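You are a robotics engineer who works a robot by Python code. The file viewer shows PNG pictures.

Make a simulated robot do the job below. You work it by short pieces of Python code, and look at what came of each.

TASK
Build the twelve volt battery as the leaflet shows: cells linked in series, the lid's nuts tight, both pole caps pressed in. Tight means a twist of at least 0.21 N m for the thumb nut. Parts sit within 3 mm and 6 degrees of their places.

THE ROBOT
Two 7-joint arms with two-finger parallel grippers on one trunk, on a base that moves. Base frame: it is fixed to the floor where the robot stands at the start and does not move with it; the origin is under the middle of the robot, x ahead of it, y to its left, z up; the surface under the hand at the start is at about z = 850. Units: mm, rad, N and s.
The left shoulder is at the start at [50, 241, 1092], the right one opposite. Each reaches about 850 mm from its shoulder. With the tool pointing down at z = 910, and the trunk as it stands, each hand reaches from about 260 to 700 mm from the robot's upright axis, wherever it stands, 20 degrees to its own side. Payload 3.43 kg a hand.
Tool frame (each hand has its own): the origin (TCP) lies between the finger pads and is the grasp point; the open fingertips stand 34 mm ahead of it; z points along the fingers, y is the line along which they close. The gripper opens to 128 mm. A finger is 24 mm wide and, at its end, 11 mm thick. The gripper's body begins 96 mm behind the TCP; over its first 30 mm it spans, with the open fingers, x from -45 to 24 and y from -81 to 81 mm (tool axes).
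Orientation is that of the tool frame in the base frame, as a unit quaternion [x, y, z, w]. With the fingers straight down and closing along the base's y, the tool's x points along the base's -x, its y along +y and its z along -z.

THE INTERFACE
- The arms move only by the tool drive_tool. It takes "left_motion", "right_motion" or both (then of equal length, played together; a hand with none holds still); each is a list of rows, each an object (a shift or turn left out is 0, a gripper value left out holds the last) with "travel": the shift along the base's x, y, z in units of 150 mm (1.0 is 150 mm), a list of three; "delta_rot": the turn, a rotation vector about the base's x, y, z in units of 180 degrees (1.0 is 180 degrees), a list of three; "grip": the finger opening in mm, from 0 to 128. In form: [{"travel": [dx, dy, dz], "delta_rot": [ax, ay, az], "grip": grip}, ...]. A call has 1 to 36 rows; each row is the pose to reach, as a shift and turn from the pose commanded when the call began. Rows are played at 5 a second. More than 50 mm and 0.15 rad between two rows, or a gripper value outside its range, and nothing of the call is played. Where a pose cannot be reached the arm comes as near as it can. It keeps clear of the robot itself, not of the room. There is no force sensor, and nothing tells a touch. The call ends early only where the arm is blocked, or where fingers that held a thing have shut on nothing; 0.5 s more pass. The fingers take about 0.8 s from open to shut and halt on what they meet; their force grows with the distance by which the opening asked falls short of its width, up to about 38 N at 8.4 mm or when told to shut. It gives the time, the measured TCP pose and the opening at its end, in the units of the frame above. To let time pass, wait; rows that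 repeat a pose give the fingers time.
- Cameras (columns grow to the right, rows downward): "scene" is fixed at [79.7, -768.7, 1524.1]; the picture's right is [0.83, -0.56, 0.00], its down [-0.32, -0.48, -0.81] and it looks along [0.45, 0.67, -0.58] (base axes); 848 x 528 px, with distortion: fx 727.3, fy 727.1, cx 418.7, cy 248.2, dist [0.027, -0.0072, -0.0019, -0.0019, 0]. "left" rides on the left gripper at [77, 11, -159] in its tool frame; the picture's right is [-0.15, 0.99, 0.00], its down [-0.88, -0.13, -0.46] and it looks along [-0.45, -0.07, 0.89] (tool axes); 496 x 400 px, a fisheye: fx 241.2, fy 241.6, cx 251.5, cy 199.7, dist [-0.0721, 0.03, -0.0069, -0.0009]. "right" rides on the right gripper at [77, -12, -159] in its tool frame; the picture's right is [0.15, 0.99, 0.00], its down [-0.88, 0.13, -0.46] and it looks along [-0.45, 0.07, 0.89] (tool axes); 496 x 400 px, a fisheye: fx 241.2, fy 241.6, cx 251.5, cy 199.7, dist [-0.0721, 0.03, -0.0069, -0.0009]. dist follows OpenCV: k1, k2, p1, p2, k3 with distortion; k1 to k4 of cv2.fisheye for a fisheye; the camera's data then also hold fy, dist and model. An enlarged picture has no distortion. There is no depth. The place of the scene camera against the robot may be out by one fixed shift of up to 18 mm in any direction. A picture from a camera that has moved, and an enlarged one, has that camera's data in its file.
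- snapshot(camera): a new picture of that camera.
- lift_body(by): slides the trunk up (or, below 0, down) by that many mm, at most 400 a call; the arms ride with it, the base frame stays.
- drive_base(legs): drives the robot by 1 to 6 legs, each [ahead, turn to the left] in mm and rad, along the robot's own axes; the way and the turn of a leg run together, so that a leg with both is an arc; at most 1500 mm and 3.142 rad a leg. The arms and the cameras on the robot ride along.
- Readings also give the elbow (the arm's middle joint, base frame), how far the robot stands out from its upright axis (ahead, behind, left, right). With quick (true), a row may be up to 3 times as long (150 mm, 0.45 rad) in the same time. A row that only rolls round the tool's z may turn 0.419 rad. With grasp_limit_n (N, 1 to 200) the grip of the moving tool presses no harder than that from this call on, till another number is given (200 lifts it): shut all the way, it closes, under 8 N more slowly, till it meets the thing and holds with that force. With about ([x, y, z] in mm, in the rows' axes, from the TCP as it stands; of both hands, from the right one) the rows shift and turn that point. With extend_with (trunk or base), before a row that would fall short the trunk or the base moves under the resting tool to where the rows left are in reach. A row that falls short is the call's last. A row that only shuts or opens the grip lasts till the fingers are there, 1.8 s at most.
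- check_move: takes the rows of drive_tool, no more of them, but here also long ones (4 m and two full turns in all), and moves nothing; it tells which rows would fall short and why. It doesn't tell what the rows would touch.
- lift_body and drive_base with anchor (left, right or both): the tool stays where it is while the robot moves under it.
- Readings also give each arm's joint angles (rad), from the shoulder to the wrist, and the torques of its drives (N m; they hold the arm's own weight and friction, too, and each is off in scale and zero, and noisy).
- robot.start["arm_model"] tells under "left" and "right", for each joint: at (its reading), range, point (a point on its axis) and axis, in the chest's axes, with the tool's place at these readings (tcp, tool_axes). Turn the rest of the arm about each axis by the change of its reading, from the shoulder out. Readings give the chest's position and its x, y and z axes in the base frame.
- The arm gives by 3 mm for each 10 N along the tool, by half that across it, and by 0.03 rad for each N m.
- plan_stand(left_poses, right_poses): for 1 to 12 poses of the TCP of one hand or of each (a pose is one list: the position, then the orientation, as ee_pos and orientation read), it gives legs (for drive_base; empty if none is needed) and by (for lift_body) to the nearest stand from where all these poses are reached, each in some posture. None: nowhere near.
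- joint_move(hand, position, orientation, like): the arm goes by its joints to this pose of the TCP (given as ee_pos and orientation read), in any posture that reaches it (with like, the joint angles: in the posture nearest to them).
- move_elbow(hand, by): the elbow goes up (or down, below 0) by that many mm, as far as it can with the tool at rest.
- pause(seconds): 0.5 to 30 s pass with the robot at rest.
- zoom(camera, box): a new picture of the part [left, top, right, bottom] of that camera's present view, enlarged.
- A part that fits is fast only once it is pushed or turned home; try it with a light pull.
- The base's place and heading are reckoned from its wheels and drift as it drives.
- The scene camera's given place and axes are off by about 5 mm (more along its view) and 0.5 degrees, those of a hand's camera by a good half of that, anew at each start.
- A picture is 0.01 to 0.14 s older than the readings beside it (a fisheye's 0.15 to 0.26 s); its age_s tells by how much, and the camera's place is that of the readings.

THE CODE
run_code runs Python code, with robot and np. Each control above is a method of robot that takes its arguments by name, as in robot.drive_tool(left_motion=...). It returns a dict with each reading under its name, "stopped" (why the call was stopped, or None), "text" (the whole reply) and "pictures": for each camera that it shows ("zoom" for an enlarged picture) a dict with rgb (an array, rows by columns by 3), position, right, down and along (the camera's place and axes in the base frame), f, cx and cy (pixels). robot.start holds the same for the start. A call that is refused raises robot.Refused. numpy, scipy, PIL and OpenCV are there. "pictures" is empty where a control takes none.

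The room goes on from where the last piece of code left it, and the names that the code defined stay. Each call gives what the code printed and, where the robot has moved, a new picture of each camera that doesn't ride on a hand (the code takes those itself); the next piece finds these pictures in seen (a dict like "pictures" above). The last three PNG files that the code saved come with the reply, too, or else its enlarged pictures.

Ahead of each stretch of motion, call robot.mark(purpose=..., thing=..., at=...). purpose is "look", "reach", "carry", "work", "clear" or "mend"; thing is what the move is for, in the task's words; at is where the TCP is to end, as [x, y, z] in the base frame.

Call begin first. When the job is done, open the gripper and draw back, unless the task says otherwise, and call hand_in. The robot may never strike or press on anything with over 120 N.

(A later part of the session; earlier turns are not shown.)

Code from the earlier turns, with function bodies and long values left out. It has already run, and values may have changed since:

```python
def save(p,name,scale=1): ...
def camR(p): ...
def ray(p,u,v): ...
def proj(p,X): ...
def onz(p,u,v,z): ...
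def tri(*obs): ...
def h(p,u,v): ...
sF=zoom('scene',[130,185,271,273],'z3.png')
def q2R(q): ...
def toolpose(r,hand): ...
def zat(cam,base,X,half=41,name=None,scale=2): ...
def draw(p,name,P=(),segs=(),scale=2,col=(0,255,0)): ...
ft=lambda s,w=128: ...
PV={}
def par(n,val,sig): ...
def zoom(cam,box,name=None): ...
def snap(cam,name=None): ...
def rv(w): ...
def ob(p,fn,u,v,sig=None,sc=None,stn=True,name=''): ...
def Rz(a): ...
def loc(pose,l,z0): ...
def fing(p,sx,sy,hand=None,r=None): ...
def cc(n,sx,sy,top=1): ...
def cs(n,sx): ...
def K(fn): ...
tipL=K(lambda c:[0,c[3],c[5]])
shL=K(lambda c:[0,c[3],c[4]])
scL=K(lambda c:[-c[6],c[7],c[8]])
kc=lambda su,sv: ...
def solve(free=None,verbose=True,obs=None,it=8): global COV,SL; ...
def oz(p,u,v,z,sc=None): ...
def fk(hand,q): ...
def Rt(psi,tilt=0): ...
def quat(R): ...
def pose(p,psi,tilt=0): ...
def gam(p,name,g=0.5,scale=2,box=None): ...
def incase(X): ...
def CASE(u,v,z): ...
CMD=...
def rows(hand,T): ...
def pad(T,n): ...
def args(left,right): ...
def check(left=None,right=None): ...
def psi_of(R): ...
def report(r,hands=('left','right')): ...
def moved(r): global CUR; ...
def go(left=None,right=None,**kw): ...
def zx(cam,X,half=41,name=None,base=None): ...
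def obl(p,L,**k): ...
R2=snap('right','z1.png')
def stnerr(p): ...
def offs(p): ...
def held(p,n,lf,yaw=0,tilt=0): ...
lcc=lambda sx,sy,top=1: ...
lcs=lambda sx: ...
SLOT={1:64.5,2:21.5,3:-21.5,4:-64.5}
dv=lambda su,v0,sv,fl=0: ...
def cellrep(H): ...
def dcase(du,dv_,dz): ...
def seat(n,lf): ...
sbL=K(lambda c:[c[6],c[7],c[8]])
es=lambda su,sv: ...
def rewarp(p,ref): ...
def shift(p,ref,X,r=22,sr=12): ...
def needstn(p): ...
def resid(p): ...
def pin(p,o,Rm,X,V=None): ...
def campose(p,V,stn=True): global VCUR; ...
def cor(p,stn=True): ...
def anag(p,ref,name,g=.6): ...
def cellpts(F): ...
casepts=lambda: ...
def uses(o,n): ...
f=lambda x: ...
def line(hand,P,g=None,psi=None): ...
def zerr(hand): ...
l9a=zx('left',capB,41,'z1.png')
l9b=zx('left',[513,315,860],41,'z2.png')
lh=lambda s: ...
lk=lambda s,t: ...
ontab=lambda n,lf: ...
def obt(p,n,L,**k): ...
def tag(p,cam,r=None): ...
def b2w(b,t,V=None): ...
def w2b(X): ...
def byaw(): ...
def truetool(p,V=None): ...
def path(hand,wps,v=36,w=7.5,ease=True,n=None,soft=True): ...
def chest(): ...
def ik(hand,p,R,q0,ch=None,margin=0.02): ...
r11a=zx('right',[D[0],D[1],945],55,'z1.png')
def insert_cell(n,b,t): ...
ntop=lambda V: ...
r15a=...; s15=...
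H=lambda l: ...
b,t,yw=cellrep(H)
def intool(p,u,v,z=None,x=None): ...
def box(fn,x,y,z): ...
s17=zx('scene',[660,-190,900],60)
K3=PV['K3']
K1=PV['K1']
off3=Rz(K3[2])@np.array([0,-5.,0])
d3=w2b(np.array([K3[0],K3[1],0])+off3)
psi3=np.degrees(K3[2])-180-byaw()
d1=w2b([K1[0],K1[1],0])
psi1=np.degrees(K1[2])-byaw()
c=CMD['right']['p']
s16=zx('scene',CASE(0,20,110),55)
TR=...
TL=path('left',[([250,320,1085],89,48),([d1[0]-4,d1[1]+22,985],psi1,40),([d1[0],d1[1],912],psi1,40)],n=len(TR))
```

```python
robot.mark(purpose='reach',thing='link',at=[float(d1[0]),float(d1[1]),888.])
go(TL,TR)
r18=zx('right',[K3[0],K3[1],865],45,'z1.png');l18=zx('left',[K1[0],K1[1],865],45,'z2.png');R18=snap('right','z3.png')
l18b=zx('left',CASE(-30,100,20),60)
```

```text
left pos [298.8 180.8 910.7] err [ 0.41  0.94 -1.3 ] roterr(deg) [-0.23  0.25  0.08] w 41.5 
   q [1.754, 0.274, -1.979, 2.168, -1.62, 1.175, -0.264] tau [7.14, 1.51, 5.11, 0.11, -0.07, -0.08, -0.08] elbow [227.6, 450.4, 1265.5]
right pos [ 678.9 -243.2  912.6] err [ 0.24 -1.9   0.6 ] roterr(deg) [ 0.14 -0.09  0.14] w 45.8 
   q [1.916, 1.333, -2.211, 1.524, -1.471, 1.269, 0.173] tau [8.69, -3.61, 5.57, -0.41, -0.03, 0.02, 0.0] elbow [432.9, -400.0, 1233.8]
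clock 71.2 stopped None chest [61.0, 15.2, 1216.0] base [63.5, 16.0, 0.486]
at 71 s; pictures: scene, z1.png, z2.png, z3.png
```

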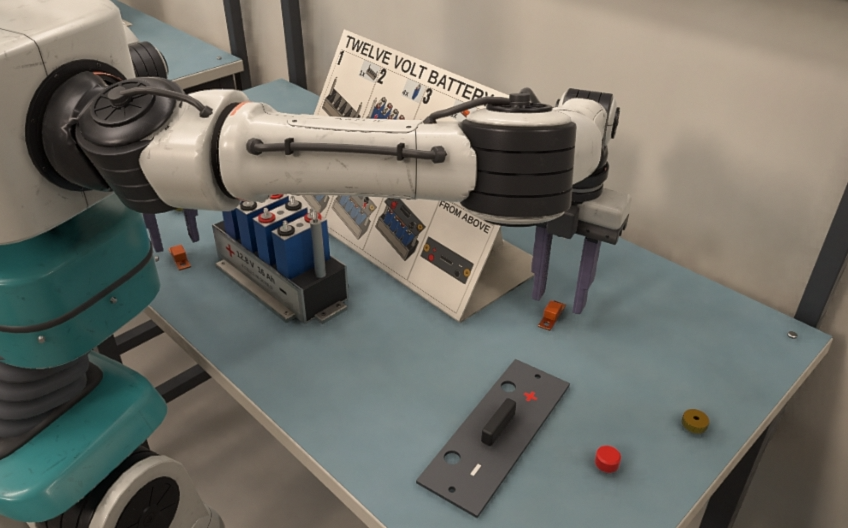

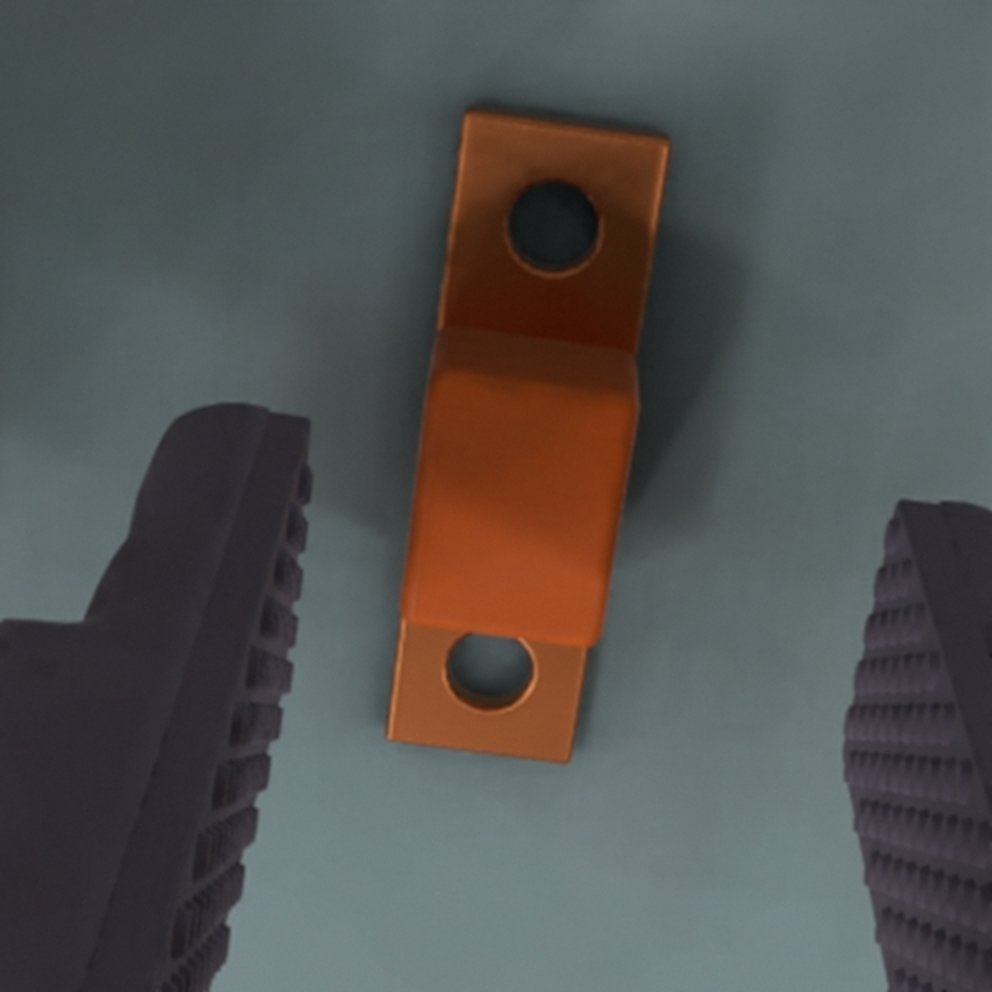

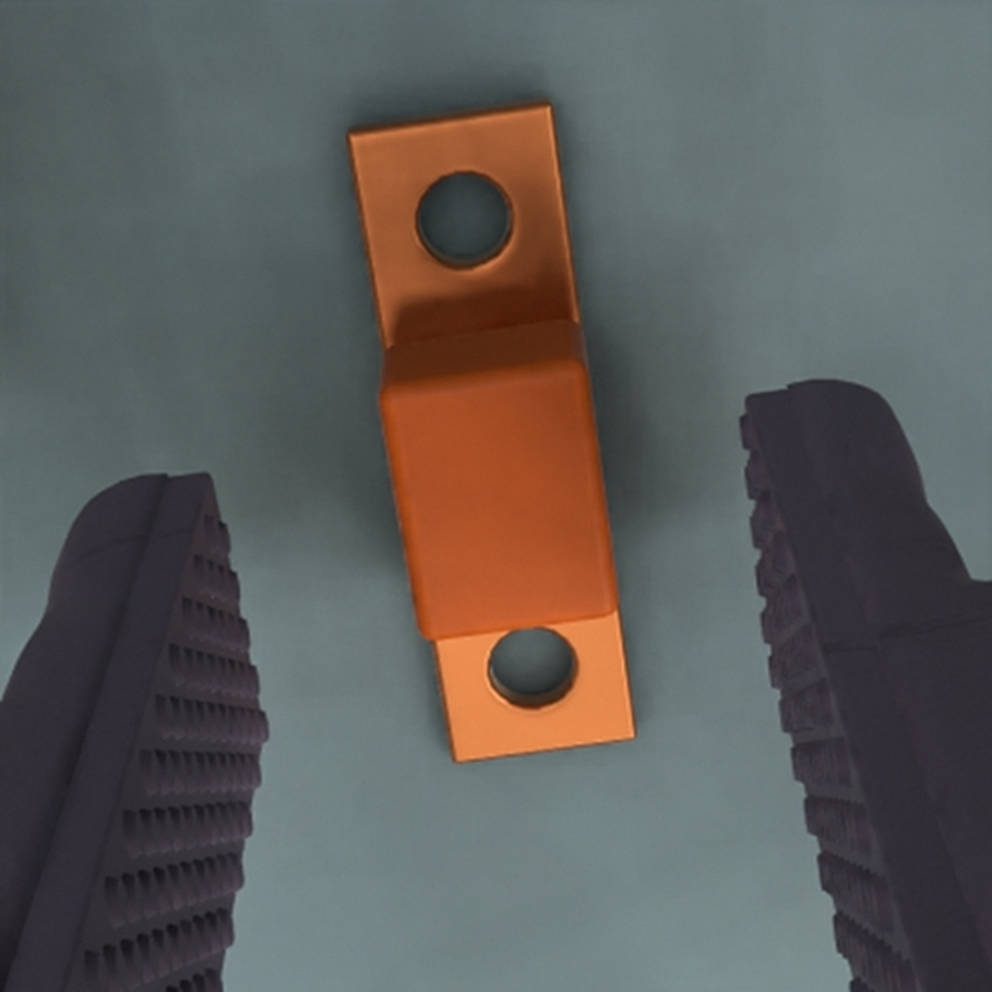

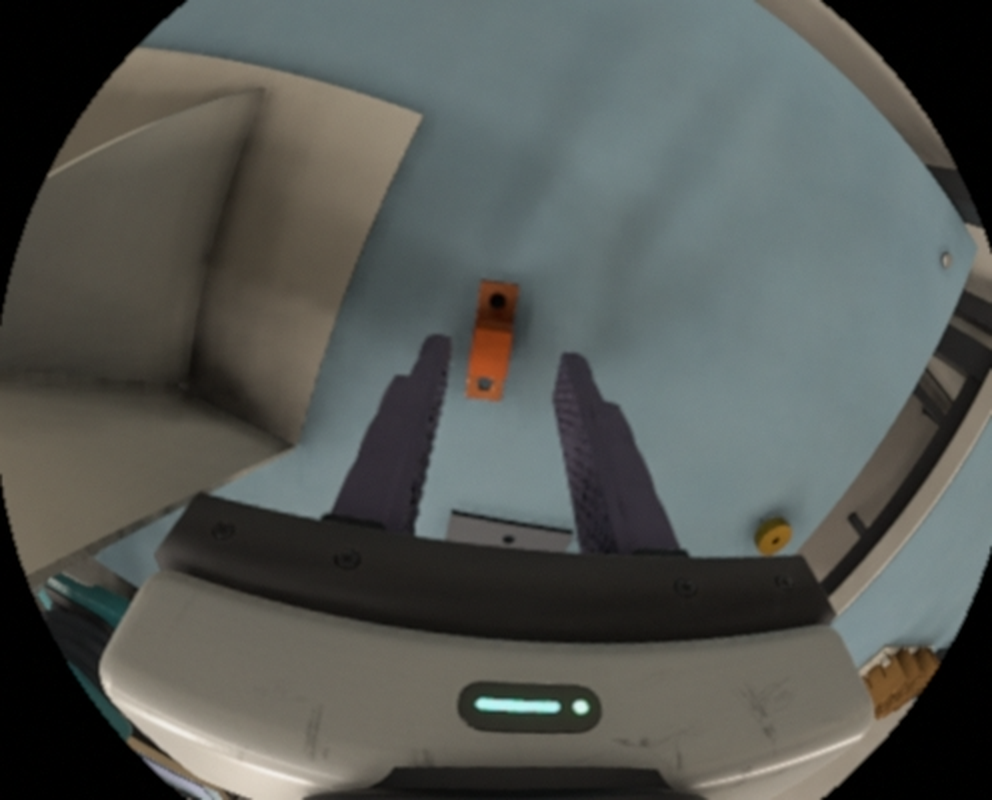

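```python
obt(r18,'K3',[(lh(1),553.5,228),(lh(-1),490,670),(lk(1,1),465,109),(lk(1,-1),670,138),(lk(-1,1),387,739),(lk(-1,-1),569,763)],sig=1.2)
obt(l18,'K1',[(lh(-1),464.5,219.5),(lh(1),532.5,668),(lk(-1,-1),347,132),(lk(-1,1),552,102),(lk(1,-1),453,763),(lk(1,1),636,738)],sig=1.2)
for p,sx,sy,u,v in [(r18,1,-1,310,418),(r18,1,1,899,499),(l18,1,-1,210,472),(l18,1,1,746,396)]: ob(p,fing(p,sx,sy),u,v,stn=False,sig=1.8,name='fing')
obl(s16,[(seat(1,lcs(0)),343.5,172),(seat(1,lcs(-1)),278,154),(seat(1,lcs(1)),396,105),(seat(1,lcc(-1,1)),229,198),(seat(1,lcc(-1,-1)),276,230),(seat(1,lcc(1,-1)),459,150)])
solve(verbose=['base1','cam_right','cam_left','fing','zt','link',r18['stn'],l18['stn']],it=3)
for p in (r18,l18): print(truetool(p)[0],*offs(p))
print(PV['K3'],PV['K1'])
save(l18b,'z1.png',2)
s18=zx('scene',[677,-240,875],41,'z2.png')
t_,R_=truetool(r18);draw(cor(s18),'z2.png',[t_+R_@np.array([x,y*23.7,34]) for x in(-11.8,11.8) for y in(-1,1)])
s18b=zx('scene',[298,180,875],41)
t_,R_=truetool(l18);draw(cor(s18b),'z3.png',[t_+R_@np.array([x,y*21.5,34]) for x in(-11.8,11.8) for y in(-1,1)])
```

```text
cam_left [-0.2887 -0.9885 -0.7056  0.0044 -0.0017  0.0004] +- [0.408 0.395 0.865 0.002 0.002 0.001]
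cam_right [ 5.0299 -0.6409  2.2708  0.0027  0.      0.0013] +- [0.288 0.239 0.761 0.001 0.002 0.001]
zt [850.4845] +- [0.754]
fing [11.7696  0.9265 34.1034] +- [0.074 0.144 0.598]
link [42.8913 60.5249 17.5151  1.8684 24.     17.    ] +- [0.148 0.133 0.091 0.224 3.    3.   ]
base1 [-0.166  -0.0756  0.0021] +- [0.681 0.921 0.001]
stn_right28 [-0.9817 -0.0832 -0.7684 -0.      0.0001 -0.0008] +- [0.698 0.659 0.802 0.003 0.003 0.002]
stn_left28 [ 0.5865  0.5454 -0.07    0.0002 -0.0001  0.0005] +- [0.688 0.701 0.811 0.003 0.003 0.003]
rms 0.5780556217516978
[ 678.31 -242.04  911.83] [-0.35 -0.75 -0.17] [ 0.14 -0.08  0.21]
[298.87 181.77 910.63] [ 0.48  1.92 -1.37] [-0.22  0.25  0.23]
[ 676.98 -235.59    0.46] [297.85 180.08   1.49]
at 71 s; pictures: z1.png, z2.png, z3.png
```

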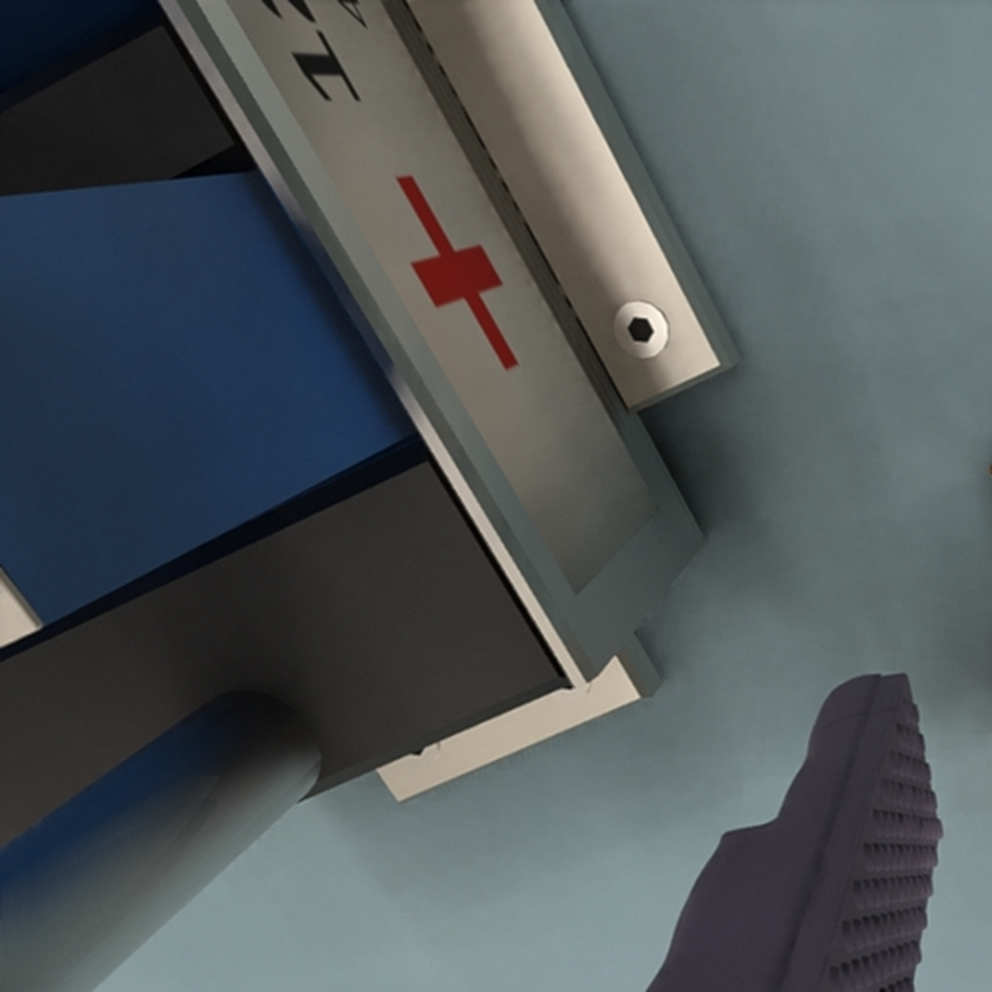

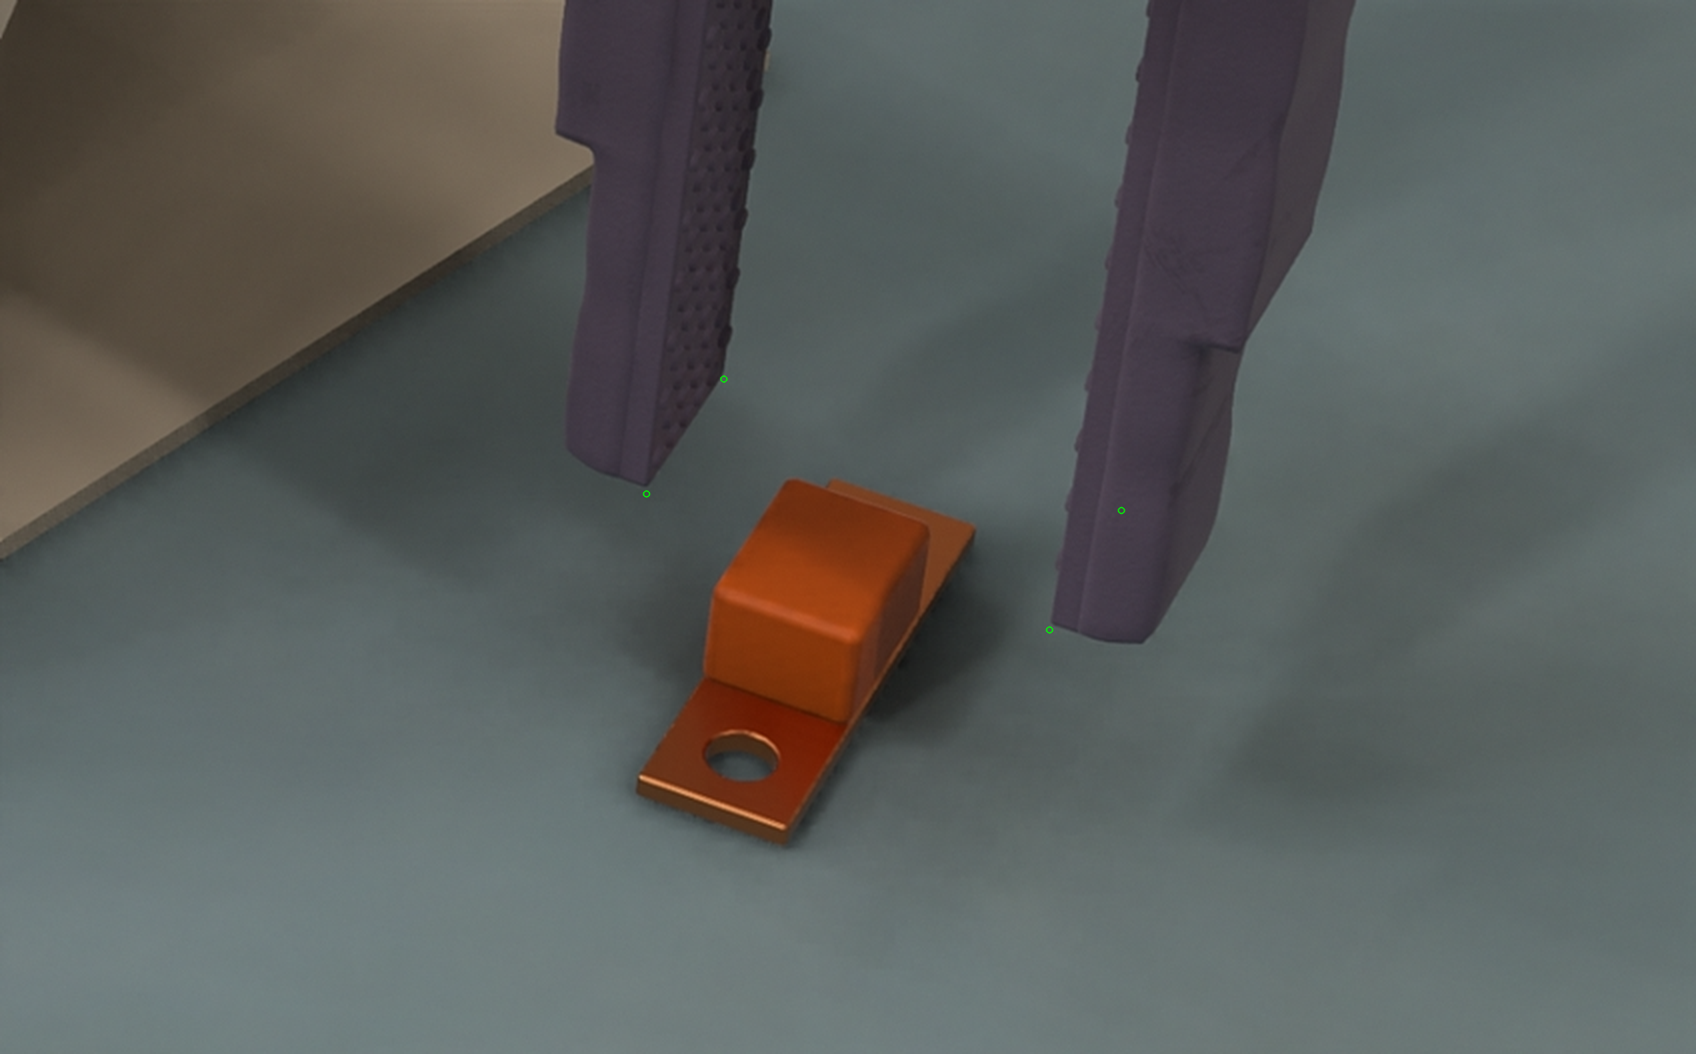

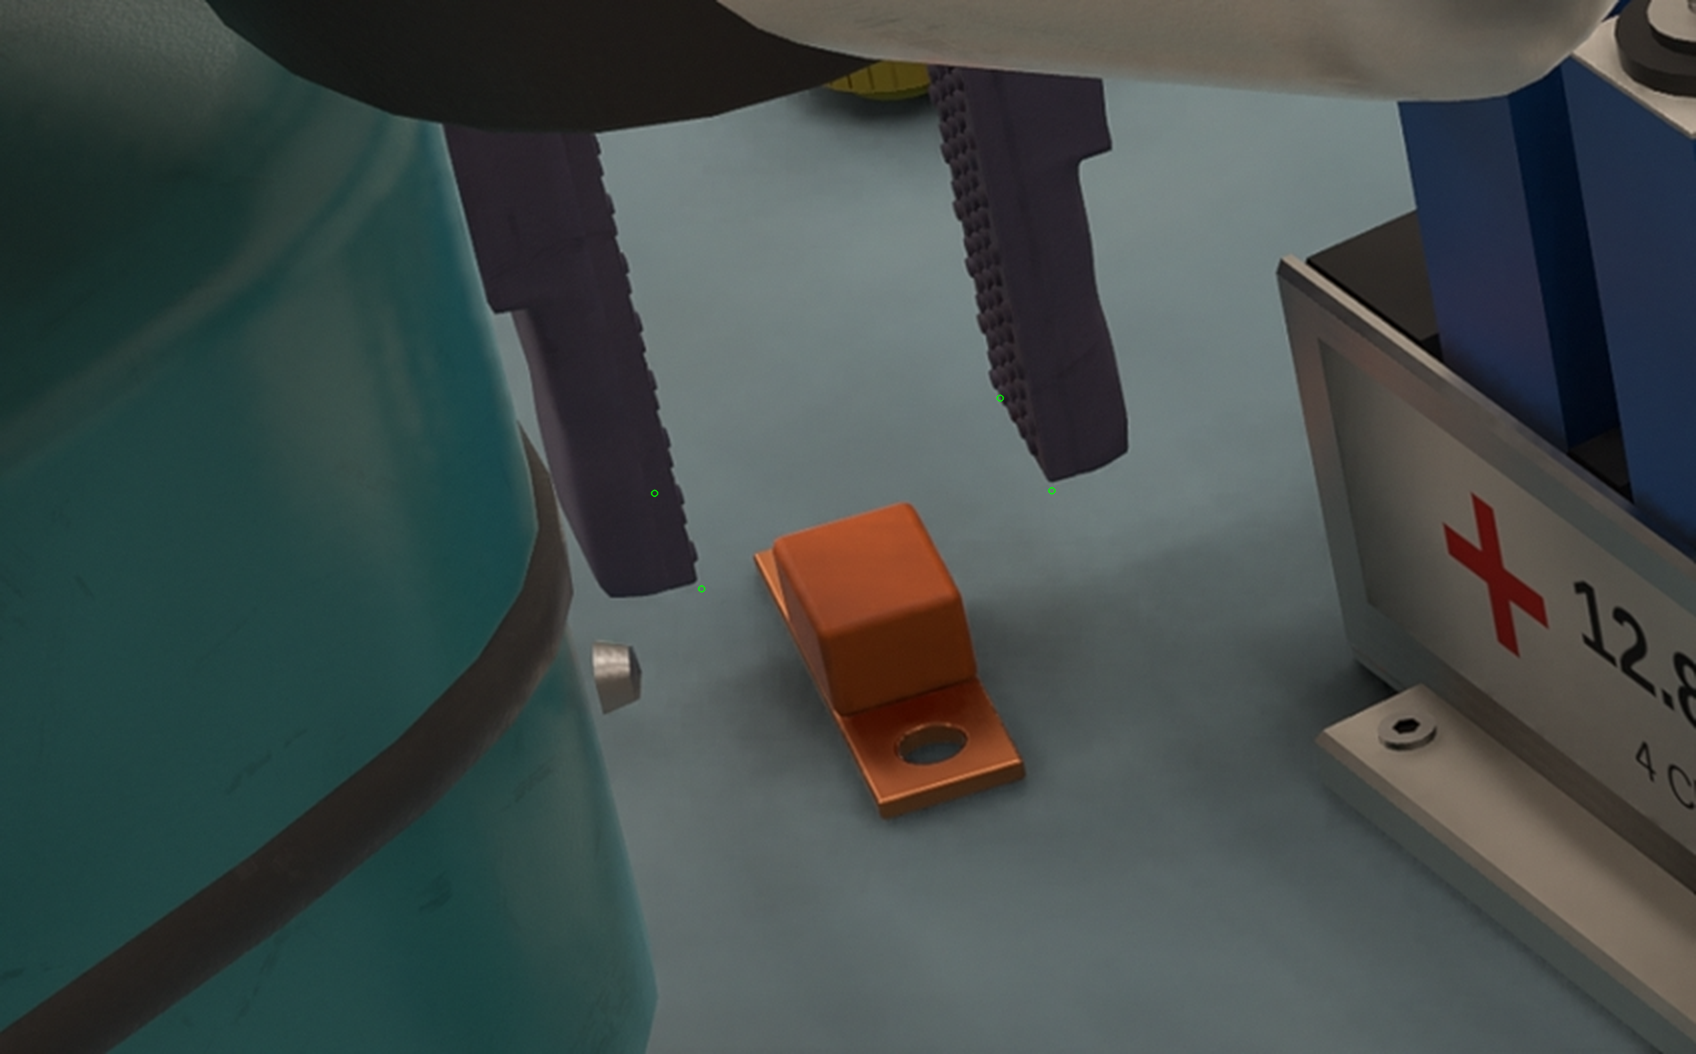

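```python
zt=PV['zt'][0];K3=PV['K3'];K1=PV['K1']
e3,er3=offs(r18);e1,er1=offs(l18)
g3=np.array([K3[0],K3[1],zt+36.5])+Rz(K3[2])@np.array([0,-3.,0])-e3; p3=np.degrees(K3[2])-180-er3[2]
g1=np.array([K1[0],K1[1],zt+36.5])-e1; p1=np.degrees(K1[2])-er1[2]
def down(tg,ps,gs,dz=(14,5,0)):
    return np.array([np.r_[tg+[0,0,z],ps,g,0] for z,g in zip(dz,gs)]+[np.r_[tg,ps,0,0]])
r=go(down(g1,p1,(36,32,32)),down(g3,p3,(40,36,36)),grasp_limit_n=25)
r19=zx('right',[K3[0],K3[1],860],50,'z1.png');l19=zx('left',[K1[0],K1[1],860],50,'z2.png')
PS=np.degrees(PV['case'][2])-90-byaw()
f23=w2b((seat(2,lcs(1))(PV)+seat(3,lcs(-1))(PV))/2)
TL=path('left',[([g1[0],g1[1],930],None,None),([g1[0]+6,g1[1]-12,1020],89,None),([345,105,1058],95,None),([f23[0]-5,f23[1]+7,1052],PS+180,None),([f23[0],f23[1],f23[2]+42],PS+180,None)])
TR=path('right',[([g3[0],g3[1]-3,915],None,None),([g3[0]-15,g3[1]-16,985],p3+2,None),([590,-245,1040],-135,None),([525,-200,1060],-112,None)],n=len(TL))
print(np.c_[TR[:,:5],TL[:,:5]]);check(TL,TR);
```

```text
left pos [297.1 180.2 887.6] err [-0.27  2.04 -0.75] roterr(deg) [-0.16  0.17 -0.29] w 17.2 
   q [1.705, 0.253, -2.025, 2.149, -1.688, 1.148, -0.25] tau [6.97, 2.05, 4.73, 0.48, -0.13, -0.09, -0.06] elbow [236.5, 446.3, 1246.0]
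right pos [ 677.7 -239.7  886.8] err [-0.97 -2.17 -0.35] roterr(deg) [ 0.14 -0.09  0.18] w 17.4 
   q [1.759, 1.318, -2.107, 1.503, -1.494, 1.22, 0.182] tau [8.48, -2.29, 5.35, -0.5, -0.01, 0.04, 0.01] elbow [439.5, -393.9, 1222.2]
clock 73.5 stopped None chest [61.0, 15.2, 1216.1] base [63.5, 16.0, 0.486]
[[ 678.67 -239.29  904.83 -153.72    0.    297.37  178.16  905.88   85.34    0.  ]
 [ 677.27 -244.13  934.57 -153.55    0.    297.4   178.1   935.68   85.37    0.  ]
 [ 669.73 -251.69  968.42 -152.57    0.    298.52  175.76  970.62   86.23    0.  ]
 [ 653.5  -253.03  999.45 -149.86    0.    301.24  170.3  1005.12   87.94    0.  ]
 [ 625.69 -250.38 1021.27 -143.86    0.    310.17  155.6  1034.59   90.38    0.  ]
 [ 595.77 -246.14 1037.48 -136.58    0.    327.58  130.4  1051.39   92.66    0.  ]
 [ 570.52 -238.08 1047.99 -129.18    0.    346.88  102.18 1057.98   95.3     0.  ]
 [ 548.7  -223.88 1055.81 -121.77    0.    366.05   72.9  1056.08   98.8     0.  ]
 [ 534.52 -210.75 1059.18 -116.22    0.    379.77   52.36 1049.33  100.41    0.  ]
 [ 527.73 -203.25 1059.93 -113.26    0.    382.5    48.51 1036.18  100.41    0.  ]
 [ 525.32 -200.38 1060.   -112.15    0.    383.14   47.67 1031.03  100.41    0.  ]
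 [ 525.   -200.   1060.   -112.      0.    383.21   47.58 1030.34  100.41    0.  ]]
every row is in reach
at 74 s; pictures: scene, z1.png, z2.png
```

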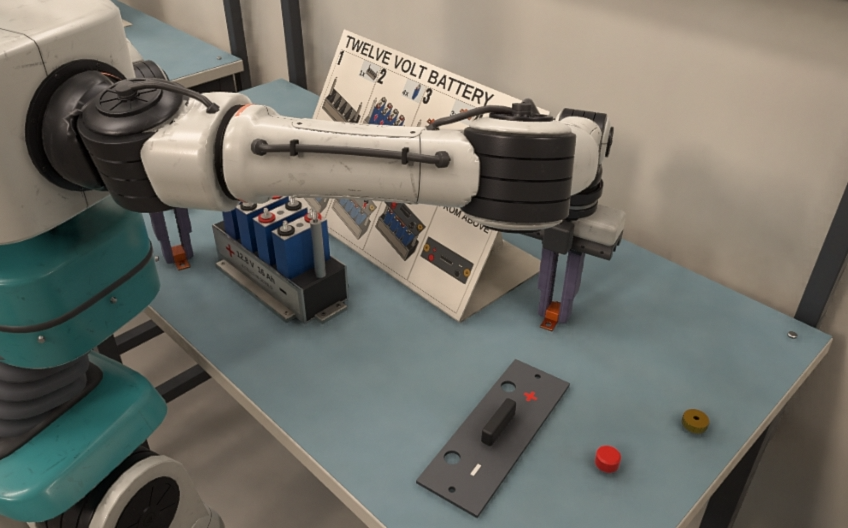

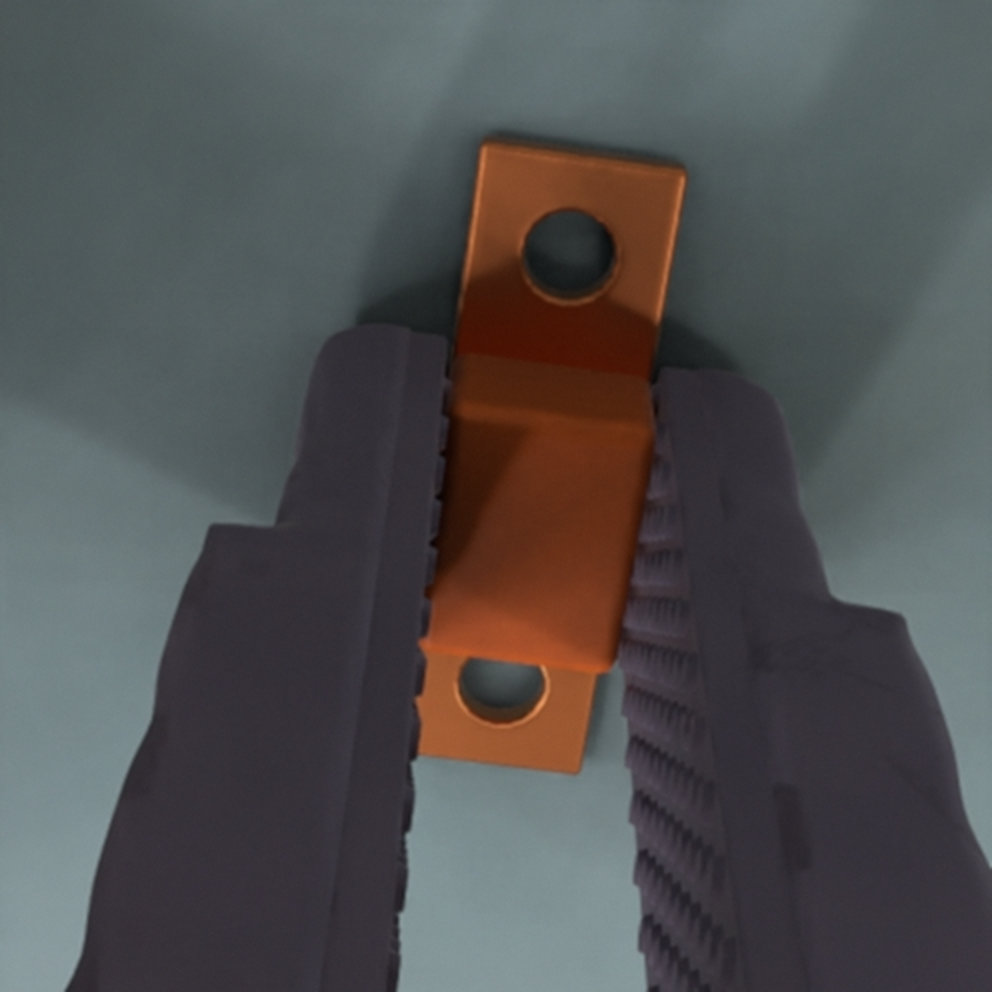

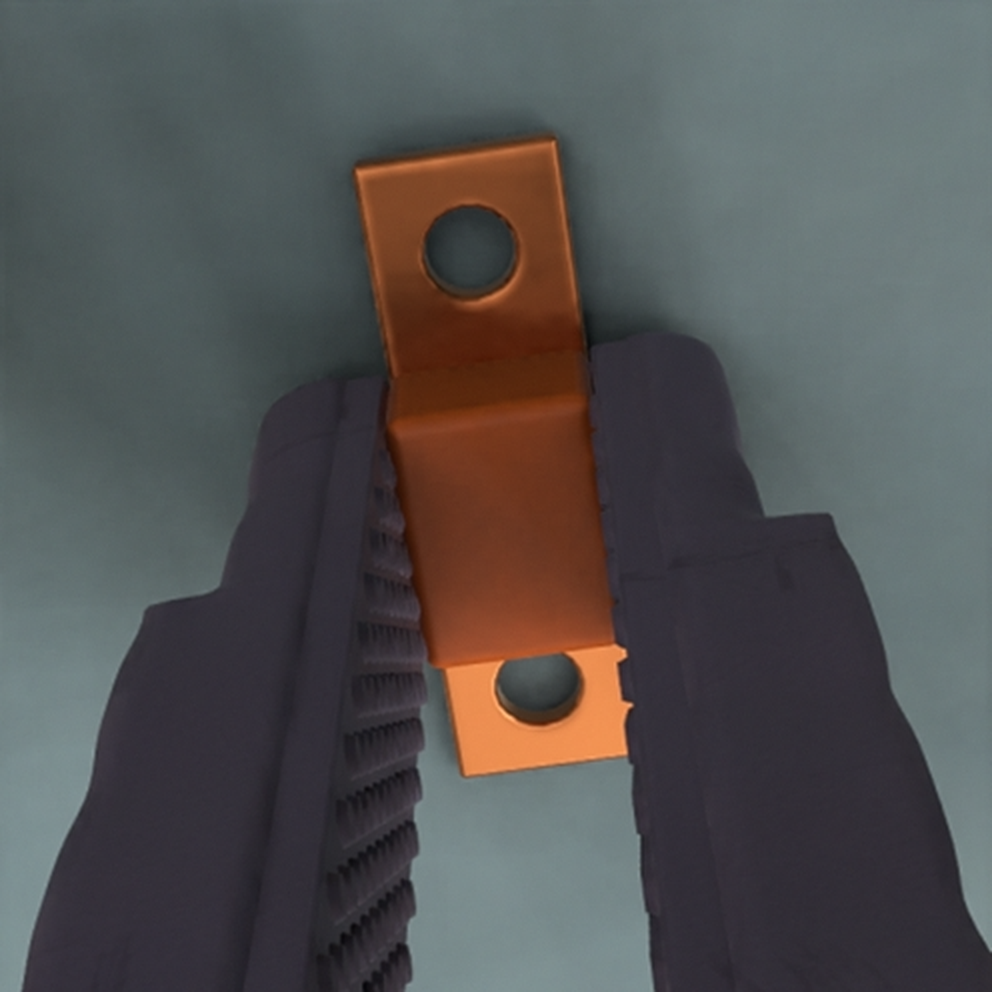

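```python
robot.mark(purpose='carry',thing='link',at=[float(f23[0]),float(f23[1]),float(f23[2]+26)])
go(TL,TR)
l20=zx('left',CASE(-12,-15,135),65,'z1.png');s20=zx('scene',CASE(-10,0,135),41,'z2.png');r20=zx('right',CASE(-10,0,135),45,'z3.png')
```

```text
left pos [ 383.5   48.6 1031. ] err [0.29 1.02 0.66] roterr(deg) [-0.34  0.13  0.14] w 17.2 
   q [1.943, -0.154, -1.71, 1.658, -1.211, 1.349, -0.127] tau [6.7, 4.34, 5.33, -2.58, -0.18, -0.18, -0.08] elbow [276.3, 322.3, 1323.0]
right pos [ 523. -199. 1060.] err [-2.  1.  0.] roterr(deg) [-0.1  -0.06 -0.02] w 17.3 
   q [2.059, 1.609, -1.758, 2.183, -1.408, 1.827, -0.106] tau [4.41, -4.78, 4.79, -1.06, -0.02, 0.05, 0.03] elbow [370.3, -447.1, 1218.1]
clock 76.3 stopped None chest [61.0, 15.2, 1216.1] base [63.5, 16.0, 0.486]
at 76 s; pictures: scene, z1.png, z2.png, z3.png
```

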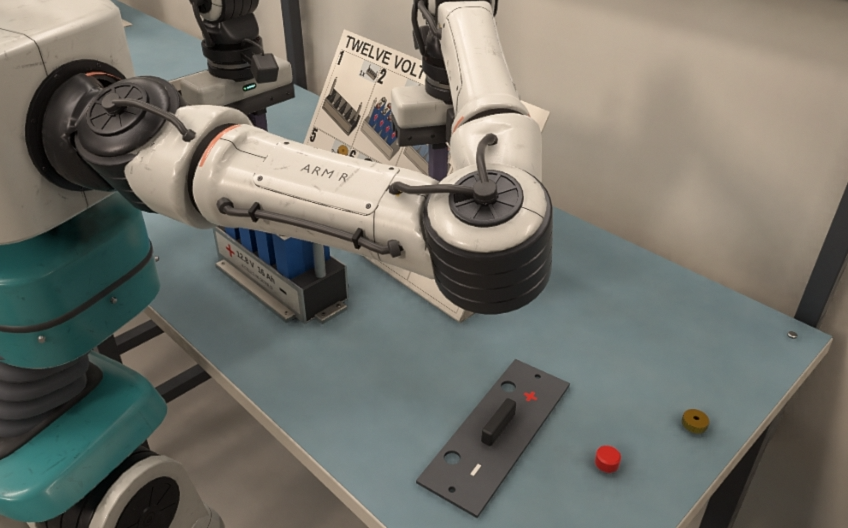

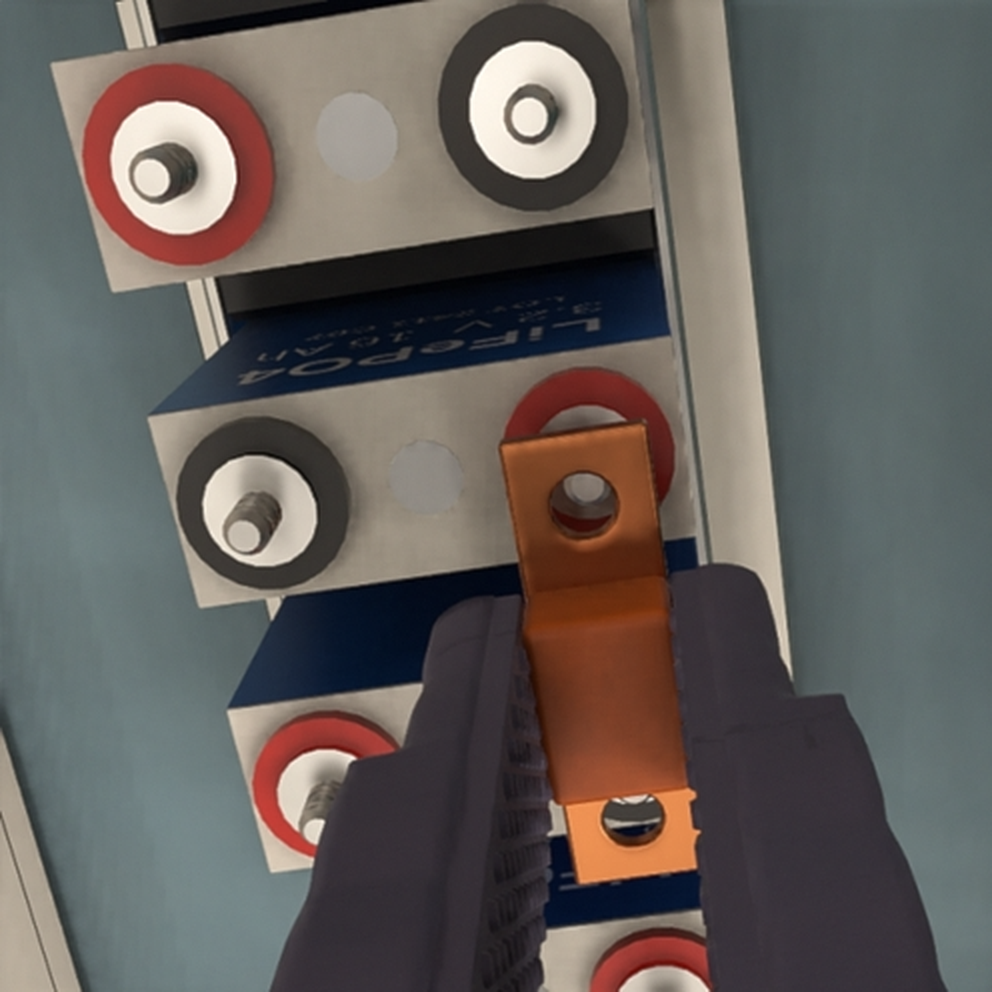

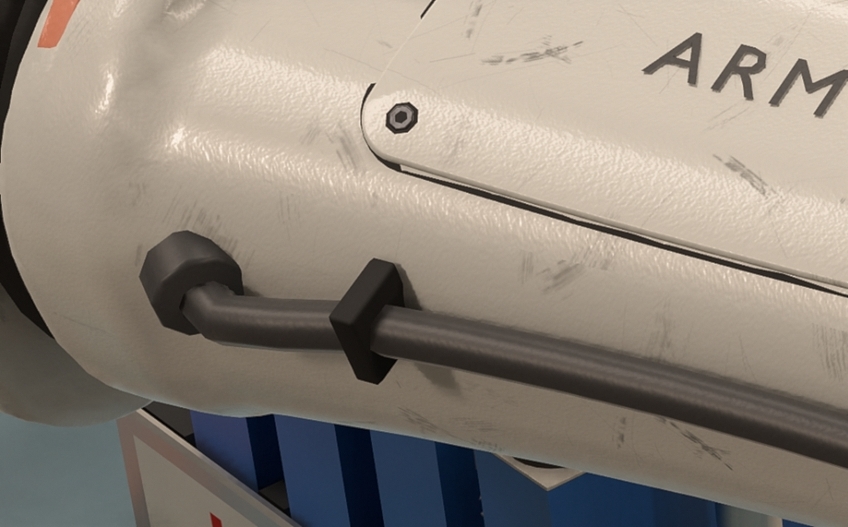

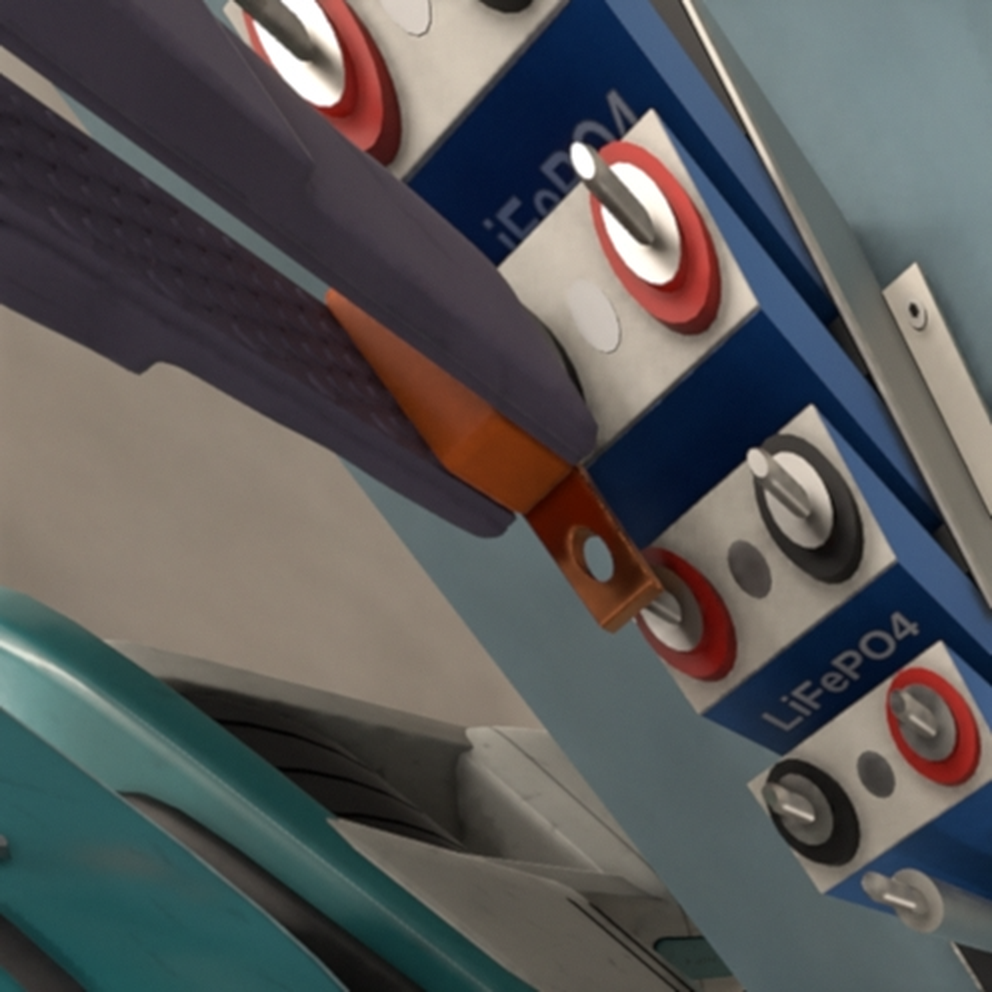

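```python
par('hK1',[0,0,-37,0,0,0],[.5,2,1.2,.01,.01,.01])
H=lambda l:held(l20,'hK1',l,yaw=90)
obl(l20,[(H(lh(1)),584,504.5),(H(lh(-1)),633.5,819),(H(lk(1,1)),498,442),(H(lk(1,-1)),647,420),(H(lk(-1,1)),577,883),
 (seat(4,lcs(-1)),150,176),(seat(4,lcs(1)),529.5,116),(seat(4,lcs(0)),357,137),(seat(4,lcc(-1,1)),51,62),(seat(4,lcc(-1,-1)),113,293),(seat(4,lcc(1,-1)),654,208),
 (seat(3,lcs(1)),243,536),(seat(3,lcs(-1)),587,487),(seat(3,lcs(0)),426,477),(seat(3,lcc(1,-1)),148,416),(seat(3,lcc(1,1)),200,608),(seat(3,lcc(-1,-1)),669,334),(seat(3,lcc(-1,1)),695,537),
 (seat(2,lcc(-1,1)),228,709),(seat(2,lcc(-1,-1)),273,873)])
obl(r20,[(H(lh(1)),590,553),(seat(2,lcs(-1)),582,160),(seat(2,lcs(0)),593,315),(seat(2,lcc(-1,-1)),652,108),(seat(2,lcc(-1,1)),760,305),(seat(3,lcs(1)),757,462),(seat(3,lcs(0)),750,569),(seat(3,lcc(1,1)),811,404),(seat(3,lcc(1,-1)),897,560),(seat(3,lcc(-1,-1)),702,714),(seat(4,lcs(0)),876,773),(seat(4,lcc(-1,-1)),942,640),(seat(4,lcc(1,-1)),747,783),(seat(4,lcc(1,1)),823,893),(sbL,914,311)],sig=1.2)
solve(verbose=['hK1','S1','S2','S3','S4','cam_left',l20['stn'],r20['stn']],it=3)
def linkrep(H,a,b):
    hs=[incase(H(lambda V,s=s:[s*21.45,0,0])(PV)) for s in (1,-1)]; ss=[incase(a(PV)),incase(b(PV))]
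    if np.linalg.norm(hs[0]-ss[0])>25: ss=ss[::-1]
    print('holes',*hs,'studs',*ss)
    d=(ss[0]+ss[1]-hs[0]-hs[1])/2; an=lambda P:np.degrees(np.arctan2(*(P[0]-P[1])[[1,0]]))
    yw=(an(ss)-an(hs)+180)%360-180; print('need',d,yw); return d,yw
d,yw=linkrep(H,seat(3,lcs(-1)),seat(2,lcs(1)))
X=seat(3,lcs(1))(PV);o,dd=ray(cor(l20),(260.5+.5)/2-.5,(509+.5)/2-.5);k=((X-o)[:2]@dd[:2])/(dd[:2]@dd[:2]);print('terminal top',incase(o+k*dd))
```

```text
cam_left [-0.4884 -0.8968 -0.2853  0.0039 -0.0018  0.0006] +- [0.389 0.38  0.798 0.002 0.002 0.001]
S3 [ -0.5197 -20.8755   0.0004   2.9778] +- [0.1   0.132 0.002 0.184]
S4 [ -0.5411 -63.7225  -0.0032   3.1447] +- [0.101 0.154 0.002 0.205]
S2 [-0.6674 21.5919 -0.0006  3.081 ] +- [0.206 0.327 0.005 0.331]
S1 [ 1.0315 65.0537  0.0177  2.5689] +- [0.778 1.378 0.008 0.916]
hK1 [  0.2161   0.4496 -36.0773  -0.0024  -0.0003  -0.0009] +- [0.138 0.284 0.738 0.007 0.01  0.003]
stn_left30 [ 0.0259  0.1789 -1.3629  0.0002 -0.001  -0.0025] +- [0.548 0.569 0.532 0.003 0.003 0.002]
stn_right30 [ 0.7893 -0.5606  0.1691  0.0004 -0.0005  0.    ] +- [0.801 0.719 0.932 0.002 0.003 0.002]
rms 0.5774309540992216
holes [-22.16 -20.56 143.4 ] [-22.1   22.34 143.28] studs [-22.54 -20.89 137.92] [-22.69  21.61 138.03]
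need [-0.49 -0.53 -5.36] 0.275514874473231
terminal top [ 21.52 -20.88 125.78]
at 76 s; pictures: none, as the robot has not moved
```

```python
def set_link(hand,d,yw,press=1.5):
    c=CMD[hand]['p'];p1=c+dcase(d[0],d[1],0);tot=d[2]-12.0-press
    go(**{hand:line(hand,[p1+[0,0,z] for z in (d[2]+2.5,d[2]-1.5,d[2]-6,tot+2.5,tot)],psi=CMD[hand]['psi']+yw)})
set_link('left',d,yw)
l21=zx('left',CASE(-12,-15,130),65,'z1.png');r21=zx('right',CASE(-10,0,135),45,'z2.png')
print(oz(l9b,336,132,853),oz(l9a,417,245,853),PV['K2'])
```

```text
left pos [ 383.2   48.1 1015.7] err [0.37 1.13 4.22] roterr(deg) [-0.25  0.06 -0.14] w 17.2 
   q [1.932, -0.168, -1.749, 1.662, -1.223, 1.309, -0.122] tau [4.31, 2.77, 2.2, -1.03, -0.24, -0.46, -0.1] elbow [276.3, 320.1, 1318.5]
clock 77.6 stopped None chest [60.5, 16.2, 1218.0] base [63.5, 16.0, 0.486]
[498.02 238.05 853.  ] [687.2  267.17 853.  ] [512.19 313.9    0.33]
at 78 s; pictures: scene, z1.png, z2.png
```

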